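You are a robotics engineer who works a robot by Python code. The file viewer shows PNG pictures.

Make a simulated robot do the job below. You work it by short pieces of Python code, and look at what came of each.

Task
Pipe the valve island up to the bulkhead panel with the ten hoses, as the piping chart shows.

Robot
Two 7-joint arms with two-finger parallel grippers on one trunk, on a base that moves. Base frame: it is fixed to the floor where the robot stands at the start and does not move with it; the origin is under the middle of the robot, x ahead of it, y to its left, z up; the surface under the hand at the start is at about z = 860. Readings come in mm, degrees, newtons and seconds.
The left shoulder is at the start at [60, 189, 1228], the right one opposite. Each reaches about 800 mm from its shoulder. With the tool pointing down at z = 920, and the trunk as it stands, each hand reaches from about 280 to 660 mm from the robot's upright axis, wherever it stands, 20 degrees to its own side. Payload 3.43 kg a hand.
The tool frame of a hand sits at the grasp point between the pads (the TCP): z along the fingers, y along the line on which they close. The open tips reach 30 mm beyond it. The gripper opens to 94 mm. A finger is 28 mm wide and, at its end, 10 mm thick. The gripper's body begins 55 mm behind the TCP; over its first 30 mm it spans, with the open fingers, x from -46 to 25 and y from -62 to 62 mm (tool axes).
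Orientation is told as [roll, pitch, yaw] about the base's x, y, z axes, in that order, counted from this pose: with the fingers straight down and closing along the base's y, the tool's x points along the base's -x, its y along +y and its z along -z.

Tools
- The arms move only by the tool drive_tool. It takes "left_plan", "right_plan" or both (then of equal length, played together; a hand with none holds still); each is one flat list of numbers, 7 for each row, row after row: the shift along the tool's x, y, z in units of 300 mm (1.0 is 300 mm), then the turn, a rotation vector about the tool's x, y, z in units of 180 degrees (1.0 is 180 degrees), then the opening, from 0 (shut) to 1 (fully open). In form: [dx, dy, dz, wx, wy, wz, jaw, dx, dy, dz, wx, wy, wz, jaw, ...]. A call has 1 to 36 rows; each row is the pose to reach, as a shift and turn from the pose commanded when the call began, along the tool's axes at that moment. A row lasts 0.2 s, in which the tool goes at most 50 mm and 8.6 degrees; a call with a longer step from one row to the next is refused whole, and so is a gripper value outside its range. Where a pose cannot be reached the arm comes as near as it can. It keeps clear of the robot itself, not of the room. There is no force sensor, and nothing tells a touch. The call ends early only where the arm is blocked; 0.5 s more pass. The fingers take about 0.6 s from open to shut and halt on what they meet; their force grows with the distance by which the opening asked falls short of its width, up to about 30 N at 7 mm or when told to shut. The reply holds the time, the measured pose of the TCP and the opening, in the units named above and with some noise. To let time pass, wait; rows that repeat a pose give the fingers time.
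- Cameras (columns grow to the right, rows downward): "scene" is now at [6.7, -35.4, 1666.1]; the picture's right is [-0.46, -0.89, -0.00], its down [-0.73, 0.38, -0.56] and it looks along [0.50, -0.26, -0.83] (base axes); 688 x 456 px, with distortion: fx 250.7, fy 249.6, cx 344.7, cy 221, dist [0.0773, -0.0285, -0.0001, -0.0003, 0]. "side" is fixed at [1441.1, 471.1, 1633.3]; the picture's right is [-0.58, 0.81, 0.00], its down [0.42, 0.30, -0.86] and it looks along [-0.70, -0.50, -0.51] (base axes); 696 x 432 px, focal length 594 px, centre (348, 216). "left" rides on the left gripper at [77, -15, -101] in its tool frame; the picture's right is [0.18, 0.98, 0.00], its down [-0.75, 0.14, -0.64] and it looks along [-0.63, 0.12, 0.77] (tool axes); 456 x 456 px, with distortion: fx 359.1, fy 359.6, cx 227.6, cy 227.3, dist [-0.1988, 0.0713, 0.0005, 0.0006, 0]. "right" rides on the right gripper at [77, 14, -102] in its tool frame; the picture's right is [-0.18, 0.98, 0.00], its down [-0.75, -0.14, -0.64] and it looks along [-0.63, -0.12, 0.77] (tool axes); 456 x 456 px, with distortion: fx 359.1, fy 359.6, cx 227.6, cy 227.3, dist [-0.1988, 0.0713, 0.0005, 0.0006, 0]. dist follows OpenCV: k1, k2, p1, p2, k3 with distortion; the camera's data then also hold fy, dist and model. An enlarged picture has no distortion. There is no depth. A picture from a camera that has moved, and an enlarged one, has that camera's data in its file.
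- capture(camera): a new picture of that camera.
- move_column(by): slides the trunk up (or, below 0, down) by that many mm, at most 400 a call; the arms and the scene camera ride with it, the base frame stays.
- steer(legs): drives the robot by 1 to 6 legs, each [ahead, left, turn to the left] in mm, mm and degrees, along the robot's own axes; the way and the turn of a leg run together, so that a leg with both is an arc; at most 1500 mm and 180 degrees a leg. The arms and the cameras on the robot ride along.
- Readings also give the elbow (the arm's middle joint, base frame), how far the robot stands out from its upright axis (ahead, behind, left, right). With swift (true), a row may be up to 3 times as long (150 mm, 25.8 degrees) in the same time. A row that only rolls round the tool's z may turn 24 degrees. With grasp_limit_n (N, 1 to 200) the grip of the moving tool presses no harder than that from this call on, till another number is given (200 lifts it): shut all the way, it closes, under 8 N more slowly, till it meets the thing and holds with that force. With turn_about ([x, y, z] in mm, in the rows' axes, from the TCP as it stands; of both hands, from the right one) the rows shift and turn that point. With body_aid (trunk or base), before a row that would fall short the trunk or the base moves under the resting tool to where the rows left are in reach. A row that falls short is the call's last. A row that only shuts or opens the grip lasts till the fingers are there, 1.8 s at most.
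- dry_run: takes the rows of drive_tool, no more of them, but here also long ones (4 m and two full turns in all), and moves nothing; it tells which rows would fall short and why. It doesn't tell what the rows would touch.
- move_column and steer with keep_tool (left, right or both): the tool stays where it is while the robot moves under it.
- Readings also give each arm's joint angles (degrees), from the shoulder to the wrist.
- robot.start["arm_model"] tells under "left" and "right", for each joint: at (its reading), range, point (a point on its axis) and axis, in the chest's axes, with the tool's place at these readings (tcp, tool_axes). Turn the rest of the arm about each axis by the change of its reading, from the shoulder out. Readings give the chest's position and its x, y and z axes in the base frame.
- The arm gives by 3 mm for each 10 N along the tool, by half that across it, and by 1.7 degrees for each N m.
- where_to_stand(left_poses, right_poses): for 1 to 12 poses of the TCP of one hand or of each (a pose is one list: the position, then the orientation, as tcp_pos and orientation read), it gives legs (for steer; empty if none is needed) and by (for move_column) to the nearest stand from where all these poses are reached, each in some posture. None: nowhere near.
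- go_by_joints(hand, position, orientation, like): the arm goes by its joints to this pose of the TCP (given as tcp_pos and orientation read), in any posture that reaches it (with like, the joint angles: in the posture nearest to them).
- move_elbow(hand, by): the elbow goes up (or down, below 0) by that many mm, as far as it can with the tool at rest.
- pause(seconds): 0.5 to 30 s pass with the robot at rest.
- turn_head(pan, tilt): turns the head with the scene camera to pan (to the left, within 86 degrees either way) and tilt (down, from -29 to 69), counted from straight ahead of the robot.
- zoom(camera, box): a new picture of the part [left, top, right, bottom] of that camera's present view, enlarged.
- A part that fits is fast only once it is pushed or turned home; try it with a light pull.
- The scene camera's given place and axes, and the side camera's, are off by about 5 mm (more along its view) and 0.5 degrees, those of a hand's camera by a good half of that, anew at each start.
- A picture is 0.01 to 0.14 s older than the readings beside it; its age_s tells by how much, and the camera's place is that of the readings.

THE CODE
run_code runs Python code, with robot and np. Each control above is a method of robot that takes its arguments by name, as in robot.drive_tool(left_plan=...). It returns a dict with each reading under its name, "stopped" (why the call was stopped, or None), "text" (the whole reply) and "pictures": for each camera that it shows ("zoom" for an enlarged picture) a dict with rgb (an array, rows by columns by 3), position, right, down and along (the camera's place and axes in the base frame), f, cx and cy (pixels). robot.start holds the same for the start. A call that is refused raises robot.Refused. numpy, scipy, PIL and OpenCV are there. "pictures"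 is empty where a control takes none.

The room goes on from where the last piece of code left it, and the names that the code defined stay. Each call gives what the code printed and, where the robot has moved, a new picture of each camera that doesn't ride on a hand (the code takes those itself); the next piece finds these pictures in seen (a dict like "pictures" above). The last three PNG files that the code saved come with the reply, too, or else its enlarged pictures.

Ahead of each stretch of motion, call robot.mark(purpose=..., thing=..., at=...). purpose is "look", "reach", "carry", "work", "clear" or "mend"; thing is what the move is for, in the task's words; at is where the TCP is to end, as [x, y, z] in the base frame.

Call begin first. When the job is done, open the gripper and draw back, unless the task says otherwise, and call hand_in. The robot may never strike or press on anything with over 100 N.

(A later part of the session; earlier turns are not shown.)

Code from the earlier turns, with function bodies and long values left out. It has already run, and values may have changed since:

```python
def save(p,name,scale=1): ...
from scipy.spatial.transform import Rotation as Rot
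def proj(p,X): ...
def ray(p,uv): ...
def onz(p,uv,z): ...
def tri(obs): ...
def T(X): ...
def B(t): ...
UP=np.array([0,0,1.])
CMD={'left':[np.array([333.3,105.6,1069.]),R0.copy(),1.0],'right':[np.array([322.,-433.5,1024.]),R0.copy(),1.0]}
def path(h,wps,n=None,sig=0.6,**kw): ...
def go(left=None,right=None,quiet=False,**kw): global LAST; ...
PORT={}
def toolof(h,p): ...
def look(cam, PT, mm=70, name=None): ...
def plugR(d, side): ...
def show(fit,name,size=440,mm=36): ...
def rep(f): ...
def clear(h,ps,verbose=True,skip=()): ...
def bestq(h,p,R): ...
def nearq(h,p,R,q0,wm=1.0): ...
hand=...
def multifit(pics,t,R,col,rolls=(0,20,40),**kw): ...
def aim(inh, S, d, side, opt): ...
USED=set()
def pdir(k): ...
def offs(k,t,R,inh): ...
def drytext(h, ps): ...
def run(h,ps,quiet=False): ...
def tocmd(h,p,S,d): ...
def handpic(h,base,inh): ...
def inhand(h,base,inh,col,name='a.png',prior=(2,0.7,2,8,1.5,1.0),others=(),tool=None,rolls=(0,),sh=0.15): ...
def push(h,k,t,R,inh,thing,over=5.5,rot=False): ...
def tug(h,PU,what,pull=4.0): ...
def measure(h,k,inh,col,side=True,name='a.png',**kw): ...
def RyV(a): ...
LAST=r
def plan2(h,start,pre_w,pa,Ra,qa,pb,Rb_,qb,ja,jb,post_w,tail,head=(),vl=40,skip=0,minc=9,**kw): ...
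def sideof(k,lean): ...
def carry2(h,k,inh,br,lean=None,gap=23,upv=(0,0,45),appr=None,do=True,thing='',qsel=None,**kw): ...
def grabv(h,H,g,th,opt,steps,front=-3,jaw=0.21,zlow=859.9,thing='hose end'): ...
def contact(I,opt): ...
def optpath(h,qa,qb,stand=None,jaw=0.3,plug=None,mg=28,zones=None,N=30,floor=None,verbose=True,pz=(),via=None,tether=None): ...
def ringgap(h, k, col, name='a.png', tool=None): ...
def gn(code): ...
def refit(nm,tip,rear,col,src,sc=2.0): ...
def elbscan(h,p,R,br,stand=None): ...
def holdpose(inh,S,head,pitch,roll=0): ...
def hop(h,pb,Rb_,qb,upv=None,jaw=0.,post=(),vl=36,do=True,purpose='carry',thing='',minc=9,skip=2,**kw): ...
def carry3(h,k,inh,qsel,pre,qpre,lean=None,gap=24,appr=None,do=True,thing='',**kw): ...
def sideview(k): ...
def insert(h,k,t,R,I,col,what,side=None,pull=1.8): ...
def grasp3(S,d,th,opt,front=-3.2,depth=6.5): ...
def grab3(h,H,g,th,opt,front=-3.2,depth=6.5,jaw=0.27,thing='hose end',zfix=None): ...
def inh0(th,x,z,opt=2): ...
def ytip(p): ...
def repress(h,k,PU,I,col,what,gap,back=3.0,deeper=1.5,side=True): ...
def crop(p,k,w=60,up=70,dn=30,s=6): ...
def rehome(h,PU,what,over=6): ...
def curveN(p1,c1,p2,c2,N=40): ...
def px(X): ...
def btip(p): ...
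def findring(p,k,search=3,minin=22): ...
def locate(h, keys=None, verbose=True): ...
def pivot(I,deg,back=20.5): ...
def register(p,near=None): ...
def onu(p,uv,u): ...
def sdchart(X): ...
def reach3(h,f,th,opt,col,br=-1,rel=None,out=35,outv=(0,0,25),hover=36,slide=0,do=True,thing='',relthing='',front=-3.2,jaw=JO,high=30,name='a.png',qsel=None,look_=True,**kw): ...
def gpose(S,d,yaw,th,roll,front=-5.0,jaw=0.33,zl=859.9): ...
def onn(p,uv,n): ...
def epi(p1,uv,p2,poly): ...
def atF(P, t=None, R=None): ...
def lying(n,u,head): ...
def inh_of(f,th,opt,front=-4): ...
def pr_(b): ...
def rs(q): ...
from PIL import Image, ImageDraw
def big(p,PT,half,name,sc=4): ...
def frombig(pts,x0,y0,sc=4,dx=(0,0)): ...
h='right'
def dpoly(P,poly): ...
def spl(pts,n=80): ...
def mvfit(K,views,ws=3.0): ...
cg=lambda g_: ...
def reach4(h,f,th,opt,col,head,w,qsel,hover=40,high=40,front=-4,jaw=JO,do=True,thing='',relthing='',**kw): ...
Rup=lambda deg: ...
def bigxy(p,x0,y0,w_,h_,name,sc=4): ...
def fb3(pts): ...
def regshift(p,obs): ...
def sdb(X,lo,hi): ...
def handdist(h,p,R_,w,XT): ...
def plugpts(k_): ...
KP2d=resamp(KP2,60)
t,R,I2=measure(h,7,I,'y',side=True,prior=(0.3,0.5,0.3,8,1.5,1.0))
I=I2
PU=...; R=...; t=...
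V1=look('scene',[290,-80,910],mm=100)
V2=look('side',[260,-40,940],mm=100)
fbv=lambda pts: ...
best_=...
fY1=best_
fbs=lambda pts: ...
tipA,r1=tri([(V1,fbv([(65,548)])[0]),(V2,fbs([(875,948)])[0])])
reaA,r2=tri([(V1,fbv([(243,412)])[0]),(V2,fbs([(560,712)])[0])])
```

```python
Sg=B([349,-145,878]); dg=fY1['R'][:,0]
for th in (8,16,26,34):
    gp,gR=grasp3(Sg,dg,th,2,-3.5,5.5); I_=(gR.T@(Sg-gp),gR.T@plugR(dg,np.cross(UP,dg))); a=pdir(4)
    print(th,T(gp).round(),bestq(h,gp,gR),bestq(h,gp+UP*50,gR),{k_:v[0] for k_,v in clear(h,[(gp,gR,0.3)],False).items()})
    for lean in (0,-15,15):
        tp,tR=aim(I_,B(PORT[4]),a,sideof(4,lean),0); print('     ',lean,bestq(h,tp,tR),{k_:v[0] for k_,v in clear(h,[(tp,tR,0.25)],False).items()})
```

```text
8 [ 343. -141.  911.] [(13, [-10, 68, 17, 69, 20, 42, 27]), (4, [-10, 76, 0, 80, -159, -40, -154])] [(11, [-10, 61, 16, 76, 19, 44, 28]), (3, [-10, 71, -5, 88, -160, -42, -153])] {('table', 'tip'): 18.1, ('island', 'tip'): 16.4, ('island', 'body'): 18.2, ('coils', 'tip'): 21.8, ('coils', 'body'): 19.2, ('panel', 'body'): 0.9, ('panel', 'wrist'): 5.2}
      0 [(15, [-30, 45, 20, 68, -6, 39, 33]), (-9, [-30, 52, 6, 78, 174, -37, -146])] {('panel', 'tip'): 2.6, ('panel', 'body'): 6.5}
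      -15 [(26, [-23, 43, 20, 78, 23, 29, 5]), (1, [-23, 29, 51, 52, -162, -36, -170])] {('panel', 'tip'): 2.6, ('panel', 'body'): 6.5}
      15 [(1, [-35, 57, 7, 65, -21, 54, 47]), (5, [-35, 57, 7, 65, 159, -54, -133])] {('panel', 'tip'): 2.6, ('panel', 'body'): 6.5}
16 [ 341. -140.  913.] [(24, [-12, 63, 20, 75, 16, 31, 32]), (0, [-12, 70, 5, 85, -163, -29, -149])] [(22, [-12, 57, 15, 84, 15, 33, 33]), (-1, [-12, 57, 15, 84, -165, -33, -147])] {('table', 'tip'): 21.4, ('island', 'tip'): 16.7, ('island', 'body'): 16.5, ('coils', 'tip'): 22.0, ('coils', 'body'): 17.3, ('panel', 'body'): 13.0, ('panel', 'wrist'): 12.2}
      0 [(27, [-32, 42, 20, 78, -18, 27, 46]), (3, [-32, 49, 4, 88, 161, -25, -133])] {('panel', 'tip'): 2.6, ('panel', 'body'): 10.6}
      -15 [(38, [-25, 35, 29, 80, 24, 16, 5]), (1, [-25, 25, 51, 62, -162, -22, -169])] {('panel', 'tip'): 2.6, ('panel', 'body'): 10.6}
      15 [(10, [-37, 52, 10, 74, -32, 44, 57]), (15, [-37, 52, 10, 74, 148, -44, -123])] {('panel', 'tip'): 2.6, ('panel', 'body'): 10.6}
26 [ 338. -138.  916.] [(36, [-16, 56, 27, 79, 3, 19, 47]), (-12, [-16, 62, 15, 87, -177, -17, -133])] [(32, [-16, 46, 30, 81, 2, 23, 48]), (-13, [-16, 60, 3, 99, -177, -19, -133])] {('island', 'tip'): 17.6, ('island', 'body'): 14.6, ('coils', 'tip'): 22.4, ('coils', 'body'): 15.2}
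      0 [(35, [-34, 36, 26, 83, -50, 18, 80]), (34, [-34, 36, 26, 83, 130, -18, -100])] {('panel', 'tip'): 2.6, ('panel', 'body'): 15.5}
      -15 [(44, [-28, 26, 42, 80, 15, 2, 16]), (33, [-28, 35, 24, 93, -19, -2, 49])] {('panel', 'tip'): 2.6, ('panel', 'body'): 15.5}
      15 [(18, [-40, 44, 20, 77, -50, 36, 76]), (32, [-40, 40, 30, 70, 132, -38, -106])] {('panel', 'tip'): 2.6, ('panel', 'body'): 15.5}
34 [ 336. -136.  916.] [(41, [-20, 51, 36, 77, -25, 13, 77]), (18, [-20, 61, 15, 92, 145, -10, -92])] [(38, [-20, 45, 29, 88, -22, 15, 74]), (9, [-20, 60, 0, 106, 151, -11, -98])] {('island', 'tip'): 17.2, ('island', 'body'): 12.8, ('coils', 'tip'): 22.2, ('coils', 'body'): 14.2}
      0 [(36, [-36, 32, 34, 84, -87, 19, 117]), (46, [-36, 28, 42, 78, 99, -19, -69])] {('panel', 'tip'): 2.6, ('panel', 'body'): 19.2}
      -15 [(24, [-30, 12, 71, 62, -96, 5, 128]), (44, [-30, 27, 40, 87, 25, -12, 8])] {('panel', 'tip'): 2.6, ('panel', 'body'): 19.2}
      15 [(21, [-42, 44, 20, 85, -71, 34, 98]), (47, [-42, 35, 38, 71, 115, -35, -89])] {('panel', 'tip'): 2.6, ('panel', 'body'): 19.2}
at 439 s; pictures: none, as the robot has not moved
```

```python
TH4=23
gp,gR=grasp3(Sg,dg,TH4,2,-3.5,5.5); pre=gp+UP*62; pb=pre+UP*45
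c0,cR=PU['rel']; head=[(c0,cR,0.),(c0,cR,0.21)]
w=[(c0-cR[:,2]*45,cR,0.21),(c0-cR[:,2]*85+B([-5,0,15]),cR,0.24)]
pa,Ra,ja=w[-1]; qa=nearq(h,pa,Ra,LAST[h+'_joint angles'],wm=0.1)[0]; qb=nearq(h,pb,gR,[-14,45,25,85,8,27,41])[0]
ps,ok,Q=plan2(h,head[-1],w,pa,Ra,qa,pb,gR,qb,ja,0.27,[(pre,gR,0.27,0.7)],[(gp,gR,0.27)],head,skip=2,via=[(0.5,(330,-70,1080),(0.05,0,0.1))])
print(ok,[[round(float(min(x.min() for x in handdist(h,p_,R__,j_*94,XT))-r_)) for XT,r_ in ((KP2d,2),(plugpts(2),7.3),(plugpts(8),7.3))] for p_,R__,j_ in [head[-1]]+ps[:3]])
if ok:
    robot.mark(purpose='clear',thing='NEST B hose in port 7',at=pa.tolist()); go(quiet=True,right=head)
    robot.mark(purpose='reach',thing='free end of the GRIPPER B hose',at=gp.tolist()); r=run(h,ps)
    H=hand(h,look(h,T(Sg)+[-10,5,5],110,name='a.png'))
    V3=look('scene',[290,-80,910],mm=100,name='b.png'); V4=look('side',[300,-40,960],mm=260,name='c.png')
```

```text
cost 55 {'zone0': (19, 30)} limits 24.0
 qa [-34.   8.  70.  74. -19. -18.  64.] qb [-15.  40.  27.  86.   6.  31.  43.] 14 {('panel', 'body'): (24.1, 10)} 
  every row is in reach
[[387.0, 70.0, 1019.0], [343.0, 22.0, 1082.0], [340.0, -43.0, 1072.0], [340.0, -112.0, 1039.0], [339.0, -138.0, 981.0]]
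True [[5, 2, 10], [5, 2, 10], [7, 6, 21], [25, 28, 51]]
right T [ 339.84 -137.39  978.2 ] err(T) [0.84 0.77 1.09] rot [ 0.02 -0.14 -0.01] w 24.7 q [-15.3, 58.5, 3.8, 97.3, 8.2, 23.3, 41.1] t 443.1
at 443 s; pictures: scene, side, a.png, b.png, c.png
```

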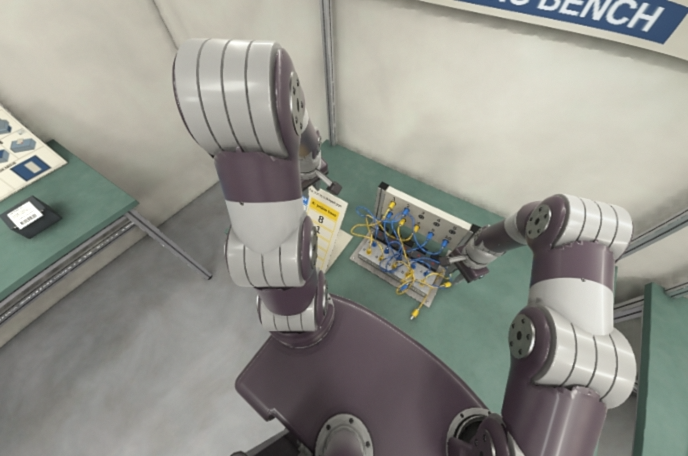

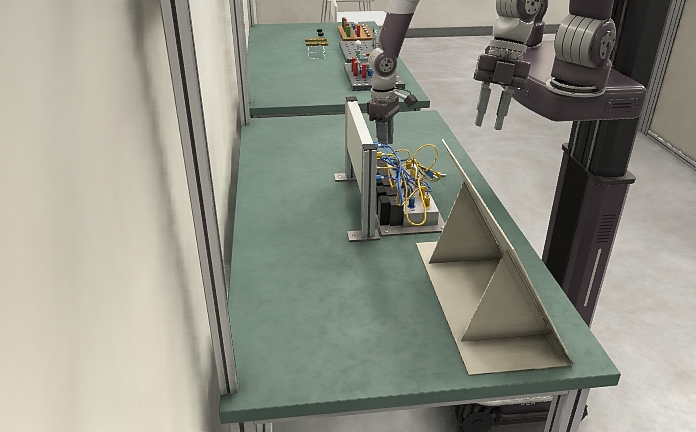

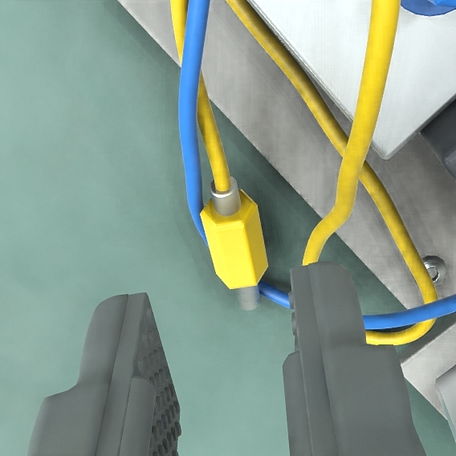

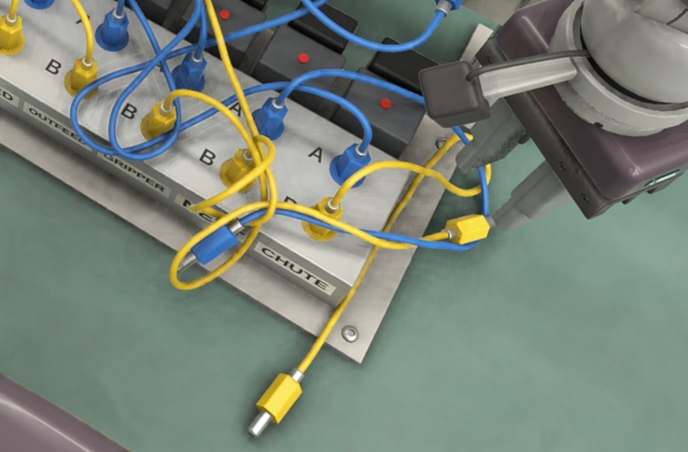

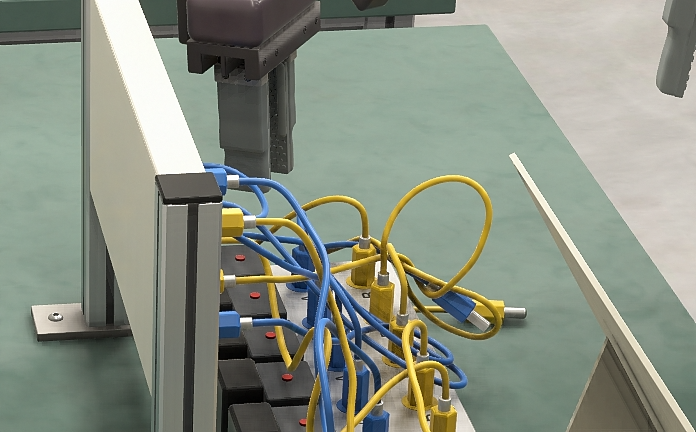

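```python
H=hand(h,look(h,T(Sg)+[-6,4,3],80))
outs=[]
for z0 in (872,880,890):
    X0=onz(V1,proj(V1,Sg)[0],z0)
    g=multifit([H],X0,fY1['R'],'y',prior=(10,10,12,20,6,10),rngs=(8,5,3,2,1.2,.7,.5)); rep(g); outs.append(g)
g=min(outs,key=lambda f_:f_['rms'])
g2=multifit([H,V1],g['t'],g['R'],'y',prior=(10,10,12,20,6,10),shift=[0,1.2],rngs=(3,2,1.2,.7,.5)); rep(g2); show(g2,'a.png',520,48)
print('tip z',g2['t'][2]+14.6*g2['R'][2,0])
save(H,'b.png')
```

```text
shoulder T [ 350.13 -146.47  871.54] head -35.0 pitch -25.8 roll 50.4 sd [0.9  0.41 0.6  2.21 0.35 0.41] sh [[0.0, 0.0]] [156] rms 0.68
shoulder T [ 350.07 -146.41  871.71] head -35.0 pitch -25.9 roll 50.3 sd [0.9  0.41 0.6  2.21 0.35 0.4 ] sh [[0.0, 0.0]] [156] rms 0.69
shoulder T [ 350.06 -146.4   871.76] head -35.0 pitch -25.9 roll 50.2 sd [0.9  0.41 0.6  2.21 0.35 0.41] sh [[-0.0, 0.0]] [156] rms 0.74
shoulder T [ 349.86 -146.23  872.36] head -35.0 pitch -26.0 roll 52.7 sd [0.87 0.74 0.1  2.17 0.23 0.41] sh [[0.0, 0.0], [-0.3, 2.1]] [155, 98] rms 0.74
tip z 865.9699693168609
at 443 s; pictures: a.png, b.png
```

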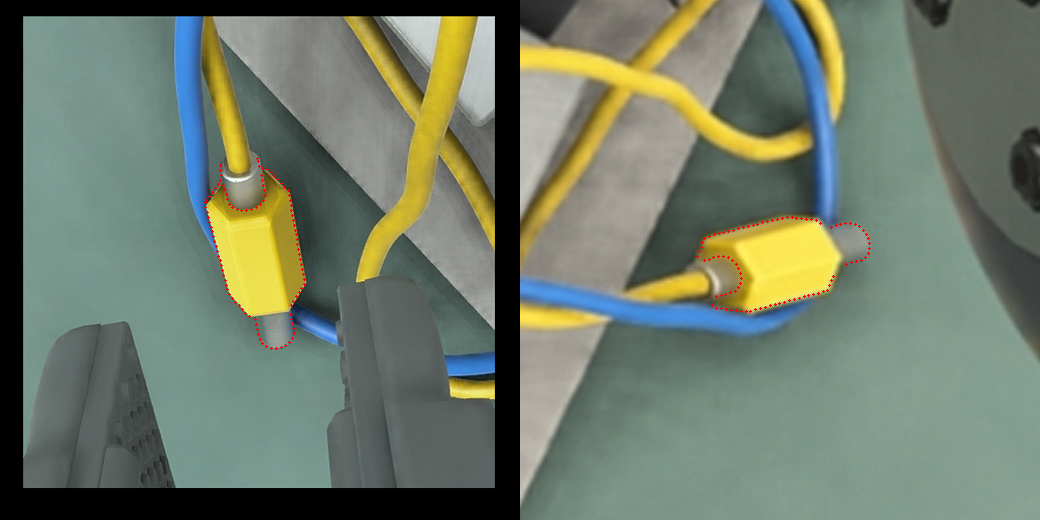

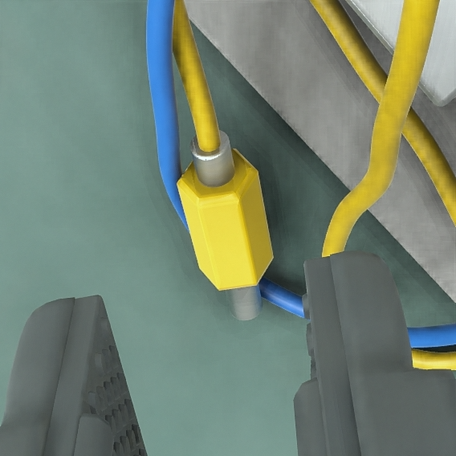

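```python
hb=spl([(160,2),(162,80),(166,150),(172,195),(186,222)]); 
sb=spl(fbv([(700,457),(780,473),(850,484),(910,488),(945,478),(965,463)]))
hy=spl([(181,20),(192,70),(203,120),(208,150)])
S_=g['t']-UP*0; d_=g['R'][:,0]; s_=UP-d_*(UP@d_); s_/=np.linalg.norm(s_); l_=np.cross(s_,d_)
shV=proj(V1,g['t'])[0]-proj(V1,fY1['t'])[0]; print(shV)
for uv in hb[::8]:
    ry=ray(H,uv); Ls=np.linspace(150,250,201); P=H['position']+Ls[:,None]*ry; e=np.abs(dpoly(proj(V1,P)-shV,sb)); X=P[e.argmin()]
    print(uv.round(),'along %.0f lat %.1f up %.1f  z %.0f e %.1f'%((X-S_)@d_,(X-S_)@l_,(X-S_)@s_,X[2],e.min()))
```

```text
[-0.4   3.85]
[160.   2.] along -64 lat -1.8 up 5.6  z 905 e 0.1
[160.  25.] along -60 lat -2.7 up 5.1  z 902 e 0.1
[161.  48.] along -55 lat -3.6 up 3.9  z 899 e 0.0
[162.  70.] along -50 lat -4.4 up 2.8  z 896 e 0.0
[163.  93.] along -45 lat -5.3 up 1.5  z 892 e 0.1
[164. 115.] along -39 lat -6.2 up 0.4  z 889 e 0.1
[165. 138.] along -33 lat -7.2 up -1.2  z 885 e 0.1
[167. 161.] along -27 lat -8.2 up -1.9  z 882 e 0.1
[169. 183.] along -21 lat -8.9 up -2.4  z 879 e 0.0
[176. 205.] along -15 lat -8.9 up -3.2  z 875 e 0.1
at 443 s; pictures: none, as the robot has not moved
```

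```python
S1,d1=tocmd(h,H,g['t'],g['R'][:,0]); S1=S1+ (S1-H['position'])/np.linalg.norm(S1-H['position'])*1.0
s_=UP-d1*(UP@d1); s_/=np.linalg.norm(s_); l_=np.cross(s_,d1)
TH4=21
gp,gR=grasp3(S1,d1,TH4,2,-3.0,7.0); J4=0.23
w=[(gp+s_*22+l_*1.3,gR,J4),(gp+s_*8.5+l_*1.6,gR,J4,0.45),(gp+s_*7.5+l_*8,gR,J4,0.3),(gp+l_*9,gR,J4,0.35)]
ps=path(h,w,vl=25,sig=0.25)+[(gp+l_*9,gR,0.0)]
print(len(ps),drytext(h,ps),clear(h,ps,False)); print([((p_-gp)@np.c_[d1,l_,s_]).round(1).tolist() for p_,_,_ in ps])
hq=spl([(430,2),(405,70),(388,120),(378,175),(350,205),(333,250)]); sq=spl(fbv([(640,248),(720,238),(800,258),(850,285),(890,315),(935,325),(968,315)]))
for uv in hq[::10]:
    ry=ray(H,uv); Ls=np.linspace(110,250,281); P=H['position']+Ls[:,None]*ry; e=np.abs(dpoly(proj(V1,P)-shV,sq)); X=P[e.argmin()]
    print(uv.round(),'along %.0f lat %.1f up %.1f  z %.0f e %.1f'%((X-g['t'])@d1,(X-g['t'])@l_,(X-g['t'])@s_,X[2],e.min()))
```

```text
7 every row is in reach {('panel', 'body'): (14.1, 2), ('coils', 'body'): (14.0, 5), ('panel', 'wrist'): (17.2, 5), ('table', 'tip'): (14.6, 5), ('island', 'tip'): (15.3, 5), ('island', 'body'): (11.2, 5), ('coils', 'tip'): (19.3, 5)}
[[-24.7, 1.4, 52.0], [-9.1, 1.3, 33.0], [-0.1, 1.4, 18.2], [-0.0, 3.1, 8.7], [-0.0, 8.3, 4.4], [-0.0, 9.0, 0.0], [0.0, 9.0, 0.0]]
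[430.   2.] along -83 lat 31.7 up 39.5  z 943 e 0.1
[421.  35.] along -78 lat 30.8 up 38.7  z 940 e 0.1
[407.  66.] along -74 lat 29.1 up 39.1  z 939 e 0.1
[394.  98.] along -69 lat 27.6 up 37.8  z 935 e 0.0
[387. 132.] along -59 lat 27.1 up 33.1  z 927 e 0.0
[382. 166.] along -45 lat 27.0 up 25.5  z 914 e 0.1
[363. 193.] along -37 lat 24.2 up 22.3  z 908 e 0.1
[339. 218.] along -27 lat 20.3 up 17.7  z 899 e 0.0
at 443 s; pictures: scene, side
```

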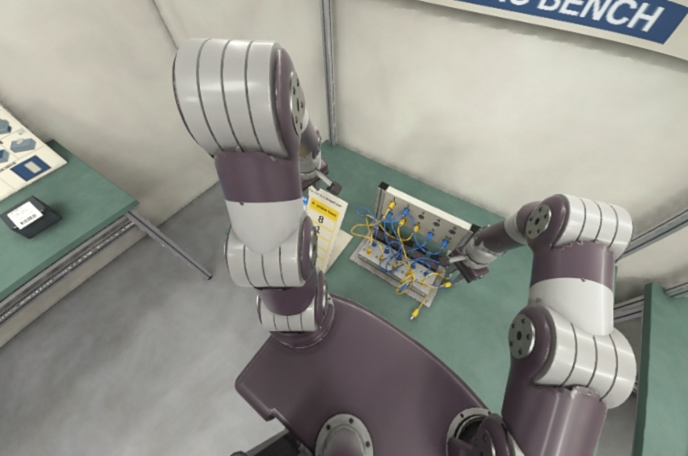

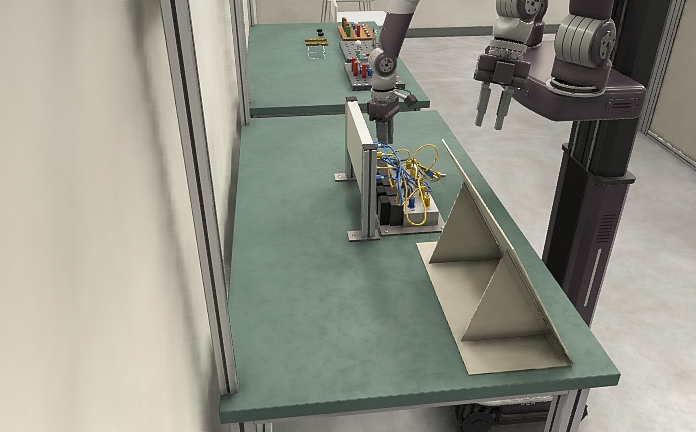

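```python
rowsl=[(-22,-2,52),(-7,-4,31),(0,-4,18),(0,1.5,14.5),(0,1.8,8.5),(0,7.5,7.2),(0,9,2.5),(0,9,0)]
ps=[(gp+d1*a_+l_*b_+s_*c_,gR,J4) for a_,b_,c_ in rowsl]
tx=drytext(h,ps); print(tx)
if tx.startswith('every'):
    robot.mark(purpose='reach',thing='free end of the GRIPPER B hose',at=ps[-1][0].tolist()); r=run(h,ps)
    H2=hand(h,look(h,T(S1+l_*7-d1*12),70,name='b.png'))
    g3=multifit([H2],g['t']+l_*5,g['R'],'y',prior=(5,8,4,20,8,10),rngs=(5,3,2,1.2,.7,.5)); rep(g3); show(g3,'a.png',520,36)
    t_,R_=toolof(h,H2['raw']); Ix=(R_.T@(g3['t']-t_),R_.T@g3['R']); print(Ix[0],np.degrees(np.arcsin(Ix[1][2,0])),np.degrees(Ix[1][1,0])); contact(Ix,2)
```

```text
every row is in reach
right T [ 346.69 -133.09  906.7 ] err(T) [0.87 0.53 1.05] rot [ 0.   -0.17 -0.  ] w 21.6 q [-15.3, 70.5, 4.8, 86.7, 10.1, 21.3, 40.0] t 445.1
shoulder T [ 350.72 -143.16  873.61] head -40.8 pitch -21.0 roll 56.9 sd [0.9  0.55 0.21 2.41 0.24 0.46] sh [[0.0, -0.0]] [125] rms 0.66
[-12.58  -5.11  33.04] 16.287993403933093 -5.303041297615037
axis above low corner 4.6, low corner at -26.4, contact to -10.8, front corner -0.3
at 445 s; pictures: scene, side, b.png, a.png
```

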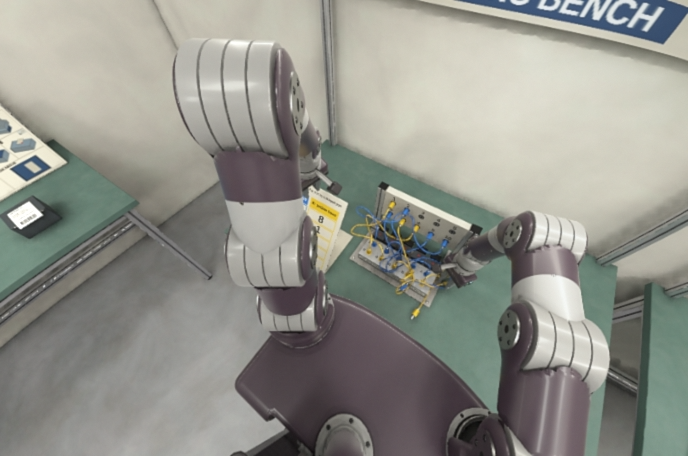

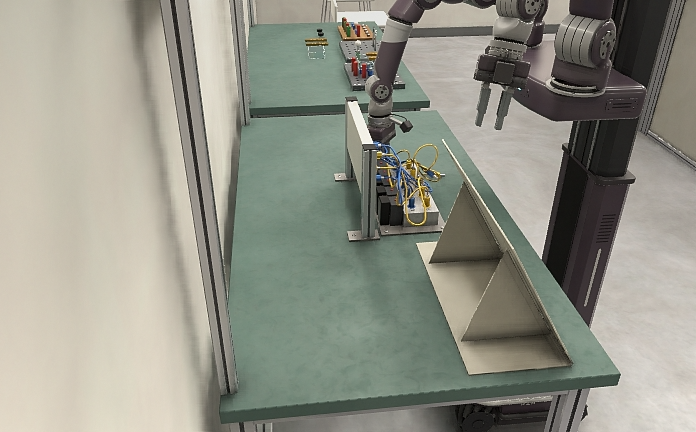

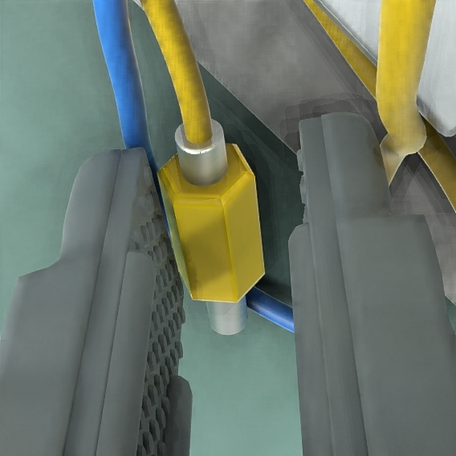

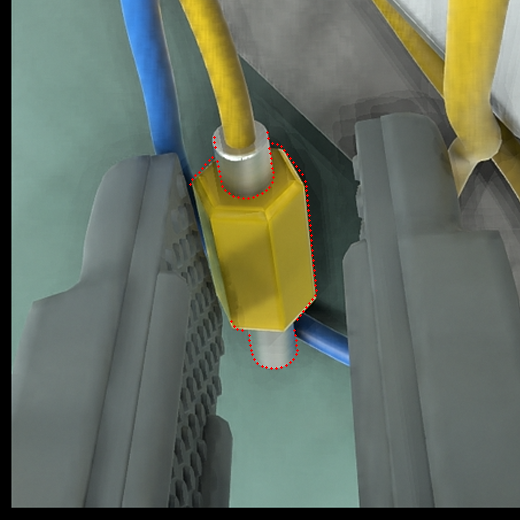

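```python
V5=look('scene',T(g3['t']),100); V5['hand']=H2['hand']
uv=proj(V5,g3['t'])[0]; bigxy(V5,int(uv[0]-90),int(uv[1]-80),170,150,'b.png',5)
for dz in (0,):
    g4=multifit([H2,V5],g3['t'],g3['R'],'y',prior=(5,8,4,20,8,10),shift=[0,2.0],rngs=(3,2,1.2,.7,.5)); rep(g4); show(g4,'a.png',520,36)
```

```text
shoulder T [ 350.58 -142.92  874.1 ] head -40.7 pitch -21.0 roll 48.8 sd [0.85 0.6  0.21 2.07 0.28 0.41] sh [[0.0, 0.0], [0.1, 1.7]] [128, 53] rms 0.68
at 446 s; pictures: b.png, a.png
```

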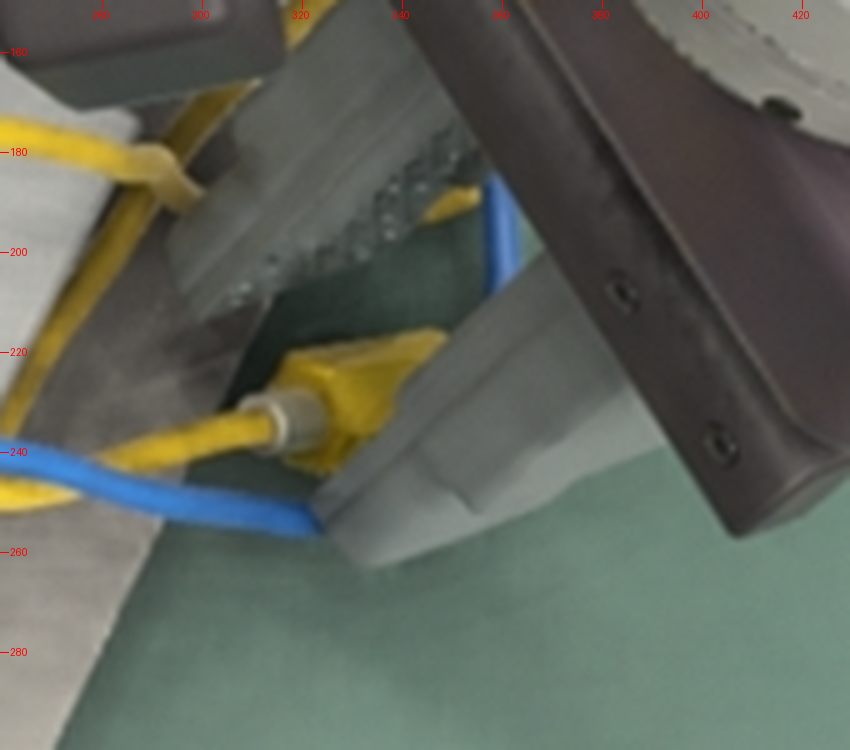

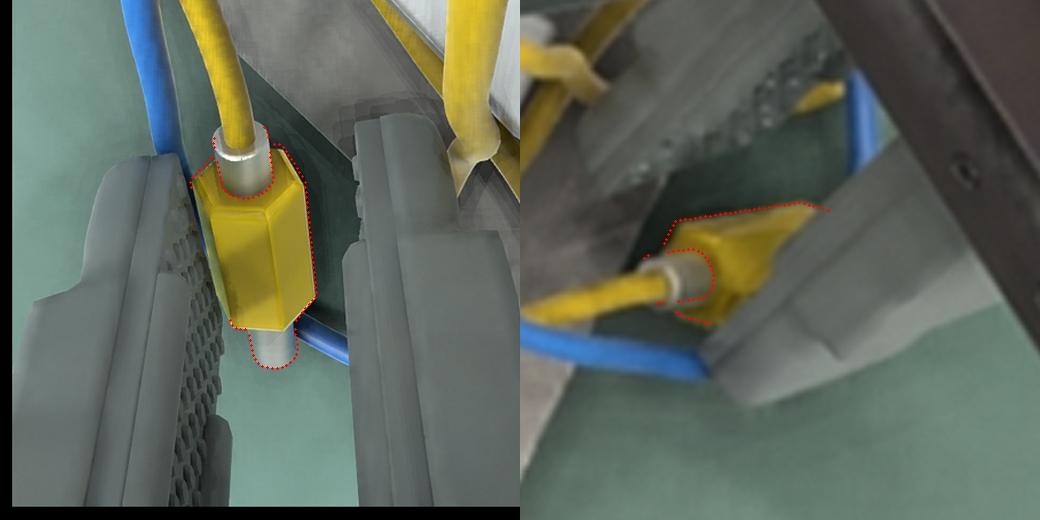

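```python
pc=CMD[h][0]-d1*3.2-s_*1.5-l_*2.0
go(right=[(CMD[h][0]-l_*2.0-d1*1.0,gR,J4),(pc,gR,J4),(pc,gR,0.0)])
base=robot.capture(camera=h)['pictures'][h]
I0=inh0(16,-16.5,33.5)
INH=inhand(h,base,I0,'y',rolls=(0,10,20,30,40,50),prior=(4,1,4,20,6,2)); contact(INH,2)
```

```text
right T [ 342.11 -131.99  905.3 ] err(T) [ 0.34  1.23 -0.39] rot [-0.02 -0.03  0.01] w 12.3 q [-15.6, 70.0, 5.2, 87.6, 10.4, 20.5, 40.0] t 446.5
in hand [-15.25   0.54  34.61] theta 14.4 yaw 1.2 tip [-28.81   0.84  38.09] sd [1.24 0.84 0.69 5.24 0.61 0.7 ] [56] rms 0.79 []
axis above low corner 2.7, low corner at -29.2, contact to -18.5, front corner -2.7
at 447 s; pictures: scene, side, a.png
```

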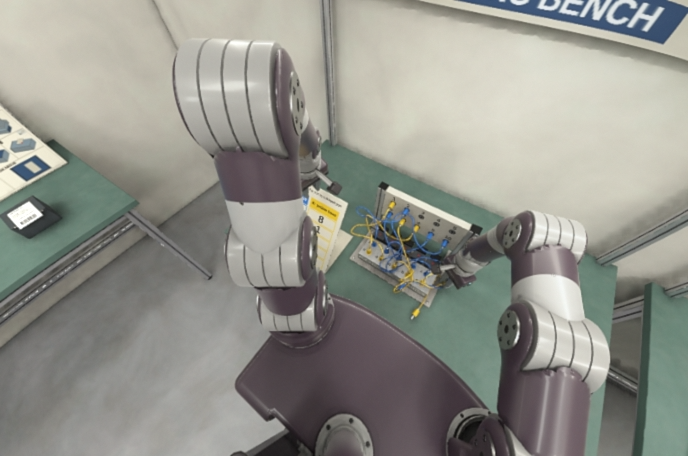

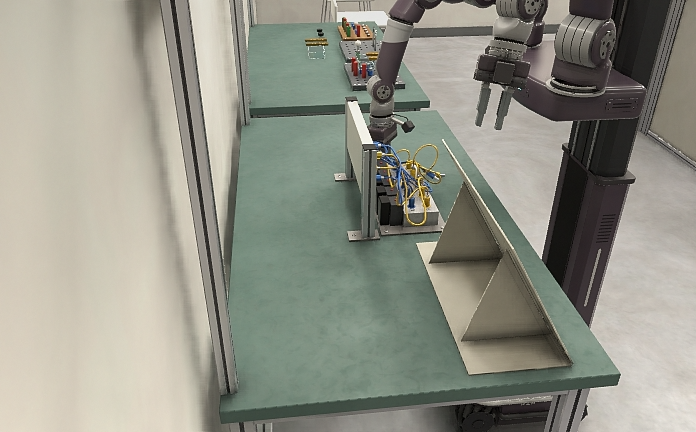

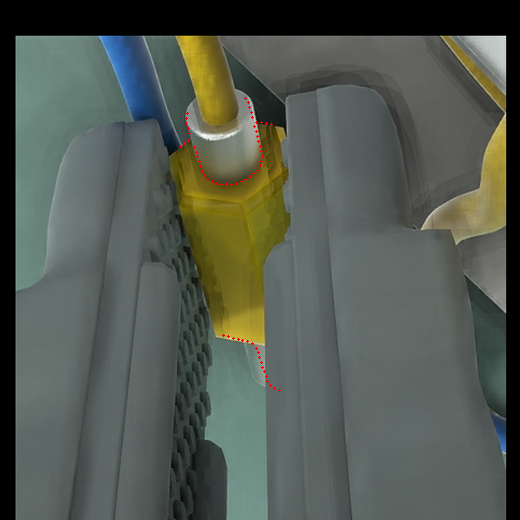

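```python
hp=handpic(h,base,INH); Image.fromarray(hp['rgb']).resize((912,912),Image.LANCZOS).save('b.png')
for pri in [(4,1,4,20,6,2),(6,0.3,6,20,10,1)]:
    for z0,x0 in ((34,-15.5),(37,-17.5)):
        Ix=inhand(h,base,inh0(14,x0,z0),'y',rolls=(0,10,20,30,40,50),prior=pri,name='a.png'); contact(Ix,2); print('   roll y',Ix[1][1].round(2))
```

```text
in hand [-15.37   0.37  34.9 ] theta 14.6 yaw 1.0 tip [-28.91   0.61  38.43] sd [1.08 0.53 0.85 4.38 0.67 0.56] [59] rms 0.75 []
axis above low corner 2.6, low corner at -29.4, contact to -19.4, front corner -2.9
   roll y [ 0.02  0.9  -0.44]
in hand [-15.83   0.1   35.69] theta 14.6 yaw 0.6 tip [-29.38   0.23  39.22] sd [1.09 0.39 0.93 4.64 0.69 0.49] [56] rms 0.76 []
axis above low corner 1.9, low corner at -30.0, contact to -22.6, front corner -3.5
   roll y [ 0.01  0.92 -0.4 ]
in hand [-15.52   0.16  35.21] theta 14.7 yaw 0.6 tip [-29.06   0.31  38.76] sd [1.04 0.8  0.49 4.28 0.54 0.64] [58] rms 0.79 []
axis above low corner 2.4, low corner at -29.6, contact to -20.5, front corner -3.1
   roll y [ 0.01  0.9  -0.44]
in hand [-12.13  -0.08  31.06] theta 16.9 yaw -1.3 tip [-25.52  -0.41  35.14] sd [1.15 0.19 0.94 6.6  1.01 0.31] [55] rms 0.74 []
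axis above low corner 6.5, low corner at -25.0, contact to -3.7, front corner 1.2
   roll y [-0.02  0.98  0.19]
at 447 s; pictures: b.png, a.png
```

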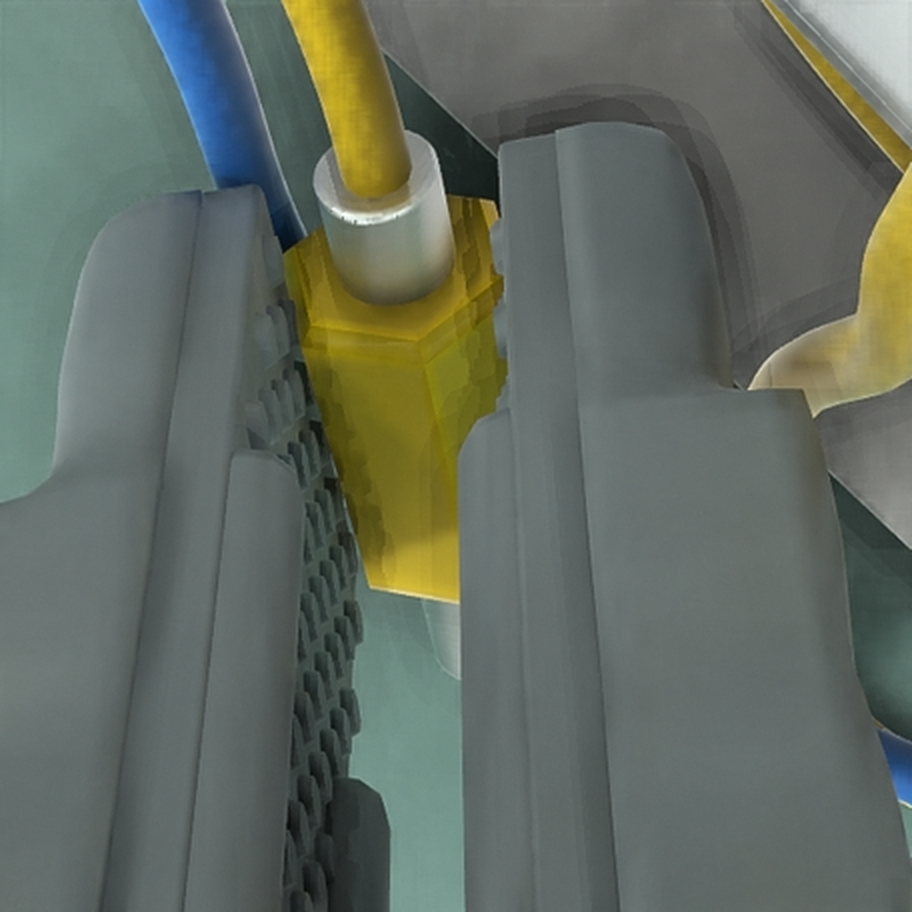

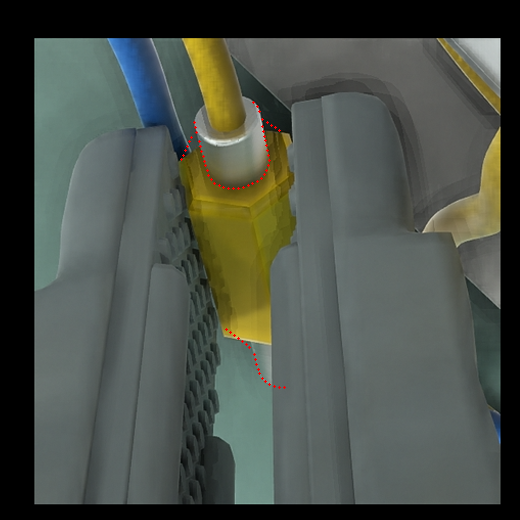

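```python
INH=inhand(h,base,inh0(14.6,-15.4,34.9),'y',rolls=(25,30),prior=(2,0.5,2,8,3,1),name=None)
k=4; a=pdir(k)
res=carry2(h,4,INH,+1,lean=-8,gap=23,upv=(-4,-4,75),appr=[(-32,-25,12),(-12,-3,1)],do=False,qsel=[-28,35,25,80,0,25,30],via=[(0.45,(335,-120,1070),(0.05,0.05,0.1))])
ps,ok,Q=res; print(ok); print(np.round(Q[::5])); print(np.array([T(p_+R__@INH[0]) for p_,R__,_ in ps]).round().tolist())
```

```text
in hand [-15.48   0.26  35.16] theta 14.7 yaw 0.7 tip [-29.03   0.43  38.71] sd [0.88 0.47 0.64 3.76 0.62 0.55] [58] rms 0.76 []
to [(35, [-29, 34, 28, 82, 0, 19, 30]), (-15, [-29, 51, -6, 103, 180, -15, -150])]
  cost 38 {'panel': (24, 0), 'zone0': (3, 0)} limits 30.0
 qa [-15.  52.  16.  90.   9.  25.  42.] qb [-28.  25.  32.  91.   1.  15.  28.] 13 {('panel', 'body'): (24.6, 0)} 
  every row is in reach
[[341.0, -134.0, 915.0], [334.0, -146.0, 1004.0], [338.0, -105.0, 1068.0], [355.0, -34.0, 1086.0], [378.0, -18.0, 1079.0]]
True
[[-15.  52.  16.  90.   9.  25.  42.]
 [-14.  40.  19.  97.   4.  24.  38.]
 [-16.  34.  22.  99.   3.  23.  36.]
 [-20.  32.  24.  96.   3.  21.  34.]
 [-23.  29.  27.  95.   2.  19.  33.]
 [-25.  27.  30.  93.   1.  17.  31.]
 [-28.  25.  32.  91.   1.  15.  28.]]
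[[352.0, -141.0, 878.0], [350.0, -142.0, 903.0], [349.0, -145.0, 936.0], [346.0, -153.0, 968.0], [344.0, -157.0, 996.0], [348.0, -141.0, 1021.0], [357.0, -107.0, 1035.0], [363.0, -78.0, 1047.0], [369.0, -52.0, 1056.0], [379.0, -30.0, 1056.0], [392.0, -18.0, 1051.0], [400.0, -14.0, 1049.0], [402.0, -13.0, 1049.0]]
at 447 s; pictures: scene, side, 1875_zoom.png
```

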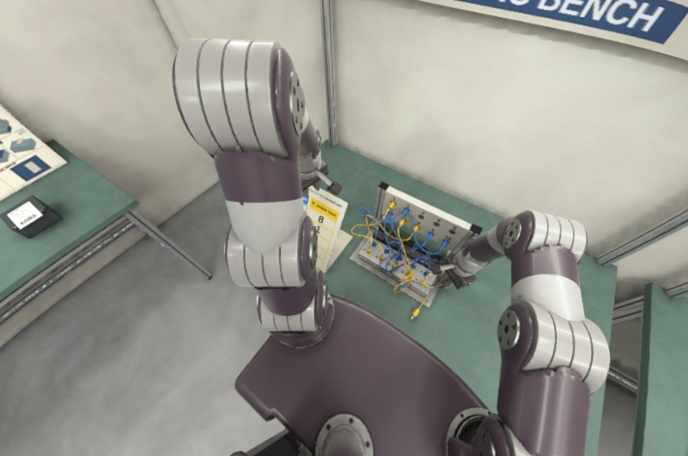

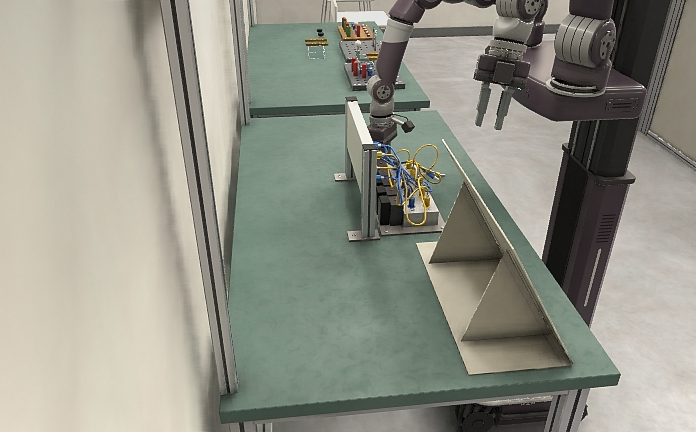

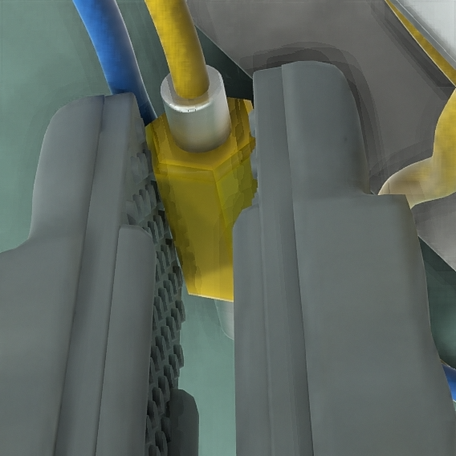

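```python
res=carry2(h,4,INH,+1,lean=0,gap=23,upv=(-4,-4,75),appr=[(-32,-25,12),(-12,-3,1)],do=False,qsel=[-32,35,22,82,-18,27,46],via=[(0.45,(335,-120,1070),(0.05,0.05,0.1))])
ps,ok,Q=res
SS=np.array([T(p_+R__@INH[0]) for p_,R__,_ in ps]); n1=int(np.argmax(SS[:,1]>-95))+1; print(SS[:n1].round().tolist())
if ok:
    robot.mark(purpose='carry',thing='GRIPPER B hose to bulkhead port 4',at=ps[-1][0].tolist()); r=run(h,ps[:n1])
    t,R,I=measure(h,4,INH,'y',side=True,prior=(3,1,3,12,4,1.5)); contact(I,2)
    V1=look('scene',[290,-70,930],mm=100,name='b.png'); V2=look('side',[300,-40,970],mm=260,name='c.png')
```

```text
to [(28, [-33, 39, 22, 81, -17, 27, 47]), (2, [-33, 45, 8, 91, 161, -25, -131])]
  cost 40 {'panel': (24, 0), 'zone0': (3, 0)} limits 30.0
 qa [-15.  52.  16.  90.   9.  25.  42.] qb [-32.  28.  29.  89. -20.  23.  50.] 13 {('panel', 'body'): (24.6, 0)} 
  every row is in reach
[[341.0, -134.0, 915.0], [334.0, -146.0, 1004.0], [338.0, -103.0, 1069.0], [355.0, -30.0, 1086.0], [378.0, -14.0, 1079.0]]
[[352.0, -141.0, 878.0], [350.0, -142.0, 903.0], [348.0, -145.0, 936.0], [346.0, -153.0, 968.0], [344.0, -158.0, 997.0], [348.0, -141.0, 1022.0], [357.0, -108.0, 1035.0], [363.0, -79.0, 1047.0]]
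right T [ 343.6   -73.13 1079.9 ] err(T) [1.76 2.63 0.69] rot [ 0.15 -0.08 -0.11] w 12.2 q [-27.3, 41.4, 4.5, 105.2, -15.1, 20.8, 49.5] t 448.7
ports [(4, 1.0)] rings [(8, 91, 0.06), (9, 90, 0.05)] corr T [0.6  0.34 0.22] [-0.03  0.02  0.01]
in hand [-16.8    0.02  36.89] theta 13.8 yaw 1.1 tip [-30.4    0.3   40.21] sd [1.07 0.63 0.77 4.68 0.66 0.71] [47] rms 0.63 []
tip - port (T) [-45.04 -64.12  -2.88] gap of shoulder 59.00 tilt [-0.67 -7.97 -3.63]
axis above low corner 0.6, low corner at -31.3, contact to -29.0, front corner -4.7
at 449 s; pictures: scene, side, a.png, b.png, c.png
```

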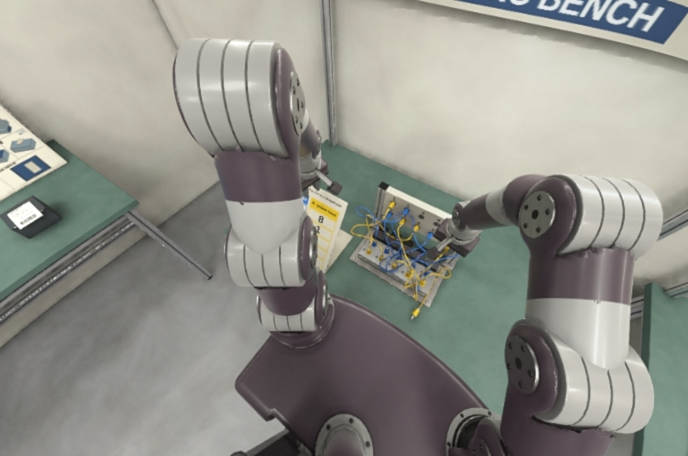

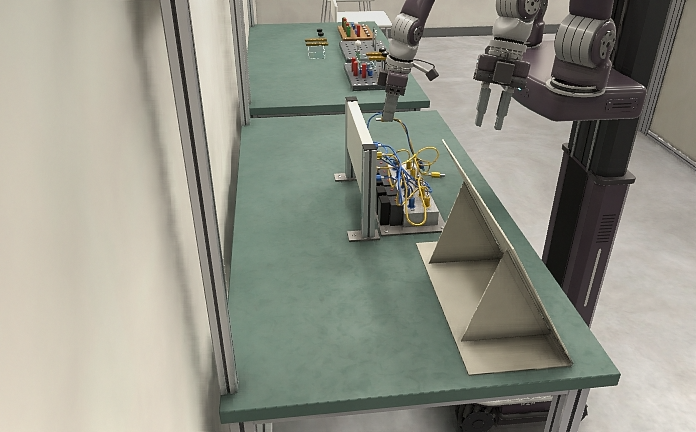

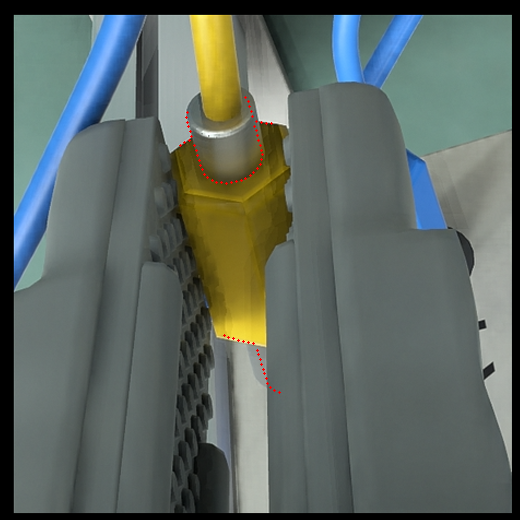

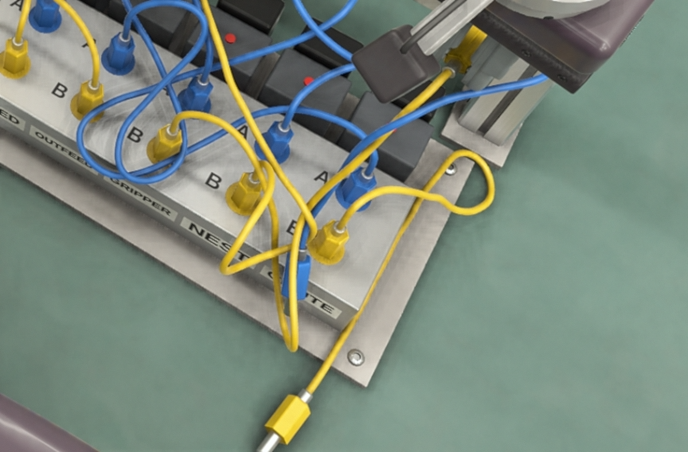

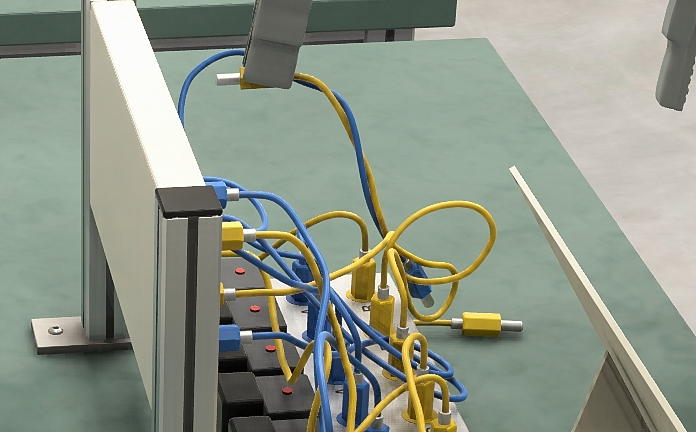

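```python
base=robot.capture(camera=h)['pictures'][h]; save(base,'b.png')
Sd=look('side',T(t+R@I[0]),70,name='c.png')
I=inhand(h,base,I,'y',others=[Sd],tool=(t,R),prior=(3,0.5,3,12,4,1.0),sh=0.6); contact(I,2)
```

```text
in hand [-15.37   0.18  35.37] theta 15.0 yaw 0.5 tip [-28.89   0.31  38.99] sd [0.47 0.31 0.35 2.35 0.39 0.53] [53, 92] rms 0.67 [[-0.0, 0.1]]
axis above low corner 2.3, low corner at -29.5, contact to -20.7, front corner -3.0
at 449 s; pictures: b.png, c.png, a.png
```

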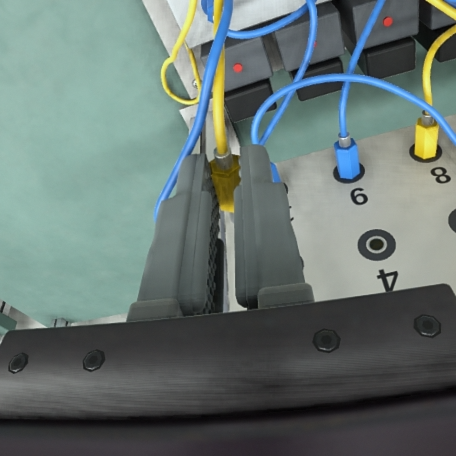

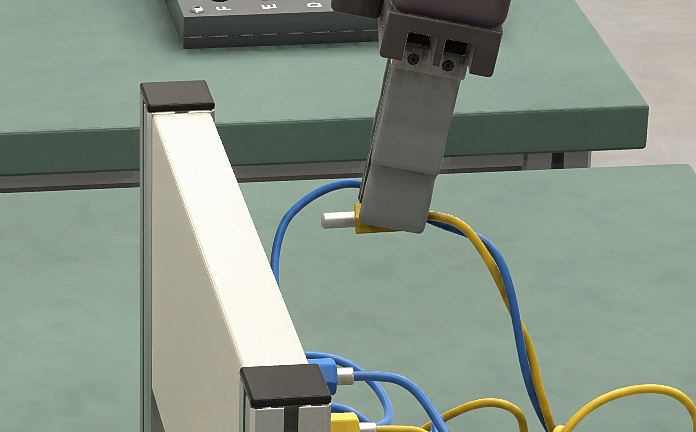

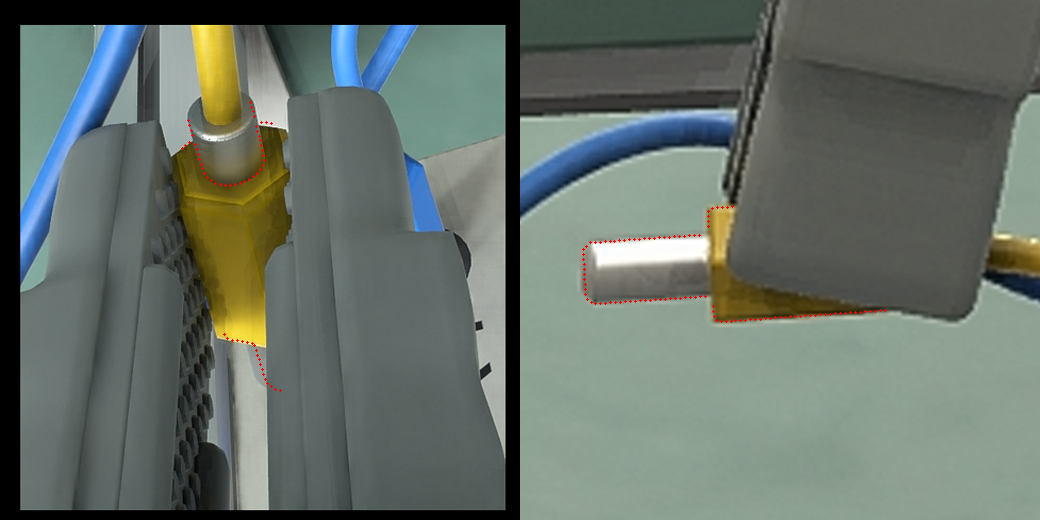

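```python
tp,tR=aim(I,B(PORT[4])-a*19.5,a,sideof(4,0),0)
w=[(tp+B([-24,-24,6]),Rot.from_rotvec(Rot.from_matrix(tR@CMD[h][1].T).as_rotvec()*0.75).as_matrix()@CMD[h][1],0.),(tp+B([-9,-3,0.5]),tR,0.,0.6),(tp,tR,0.,0.5)]
ps=path(h,w,vl=28,sig=0.5); tx=drytext(h,ps+[(tp+a*25,tR,0.)]); print(len(ps),tx,clear(h,ps,False))
if tx.startswith('every'):
    robot.mark(purpose='carry',thing='GRIPPER B hose to bulkhead port 4',at=tp.tolist()); r=run(h,ps)
    t,R,I2=measure(h,4,I,'y',side=True,prior=(0.5,0.5,0.5,8,2,1.0)); offs(4,t,R,I)
    base=robot.capture(camera=h)['pictures'][h]; save(base,'b.png'); V2=look('side',[330,-30,990],mm=260,name='c.png')
```

```text
6 every row is in reach {('panel', 'tip'): (21.6, 5)}
right T [ 383.31  -12.45 1079.  ] err(T) [ 1.53  1.04 -0.04] rot [-0.23 -0.1  -0.14] w 12.0 q [-32.6, 48.6, 2.2, 93.1, -19.8, 24.5, 49.7] t 451.0
ports [(3, 1.0), (5, 0.9)] rings [(2, 61, 0.05), (7, 87, 0.06), (8, 88, 0.06), (4, 33, 0.06), (9, 35, 0.08), (10, 88, 0.07)] corr T [0.17 0.05 0.2 ] [ 0.02  0.04 -0.01]
in hand [-15.39  -0.61  35.28] theta 14.7 yaw -0.8 tip [-28.93  -0.81  38.84] sd [0.4  0.21 0.31 6.45 0.61 0.45] [60] rms 0.84 []
tip - port (T) [-4.08  0.08  0.73] gap of shoulder 18.18 tilt [-0.02 -1.53  0.32]
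tip - port (T) [-4.07  1.2   0.57] gap of shoulder 18.17 tilt [-0.   -0.2   0.05]
at 451 s; pictures: scene, side, a.png, b.png, c.png
```

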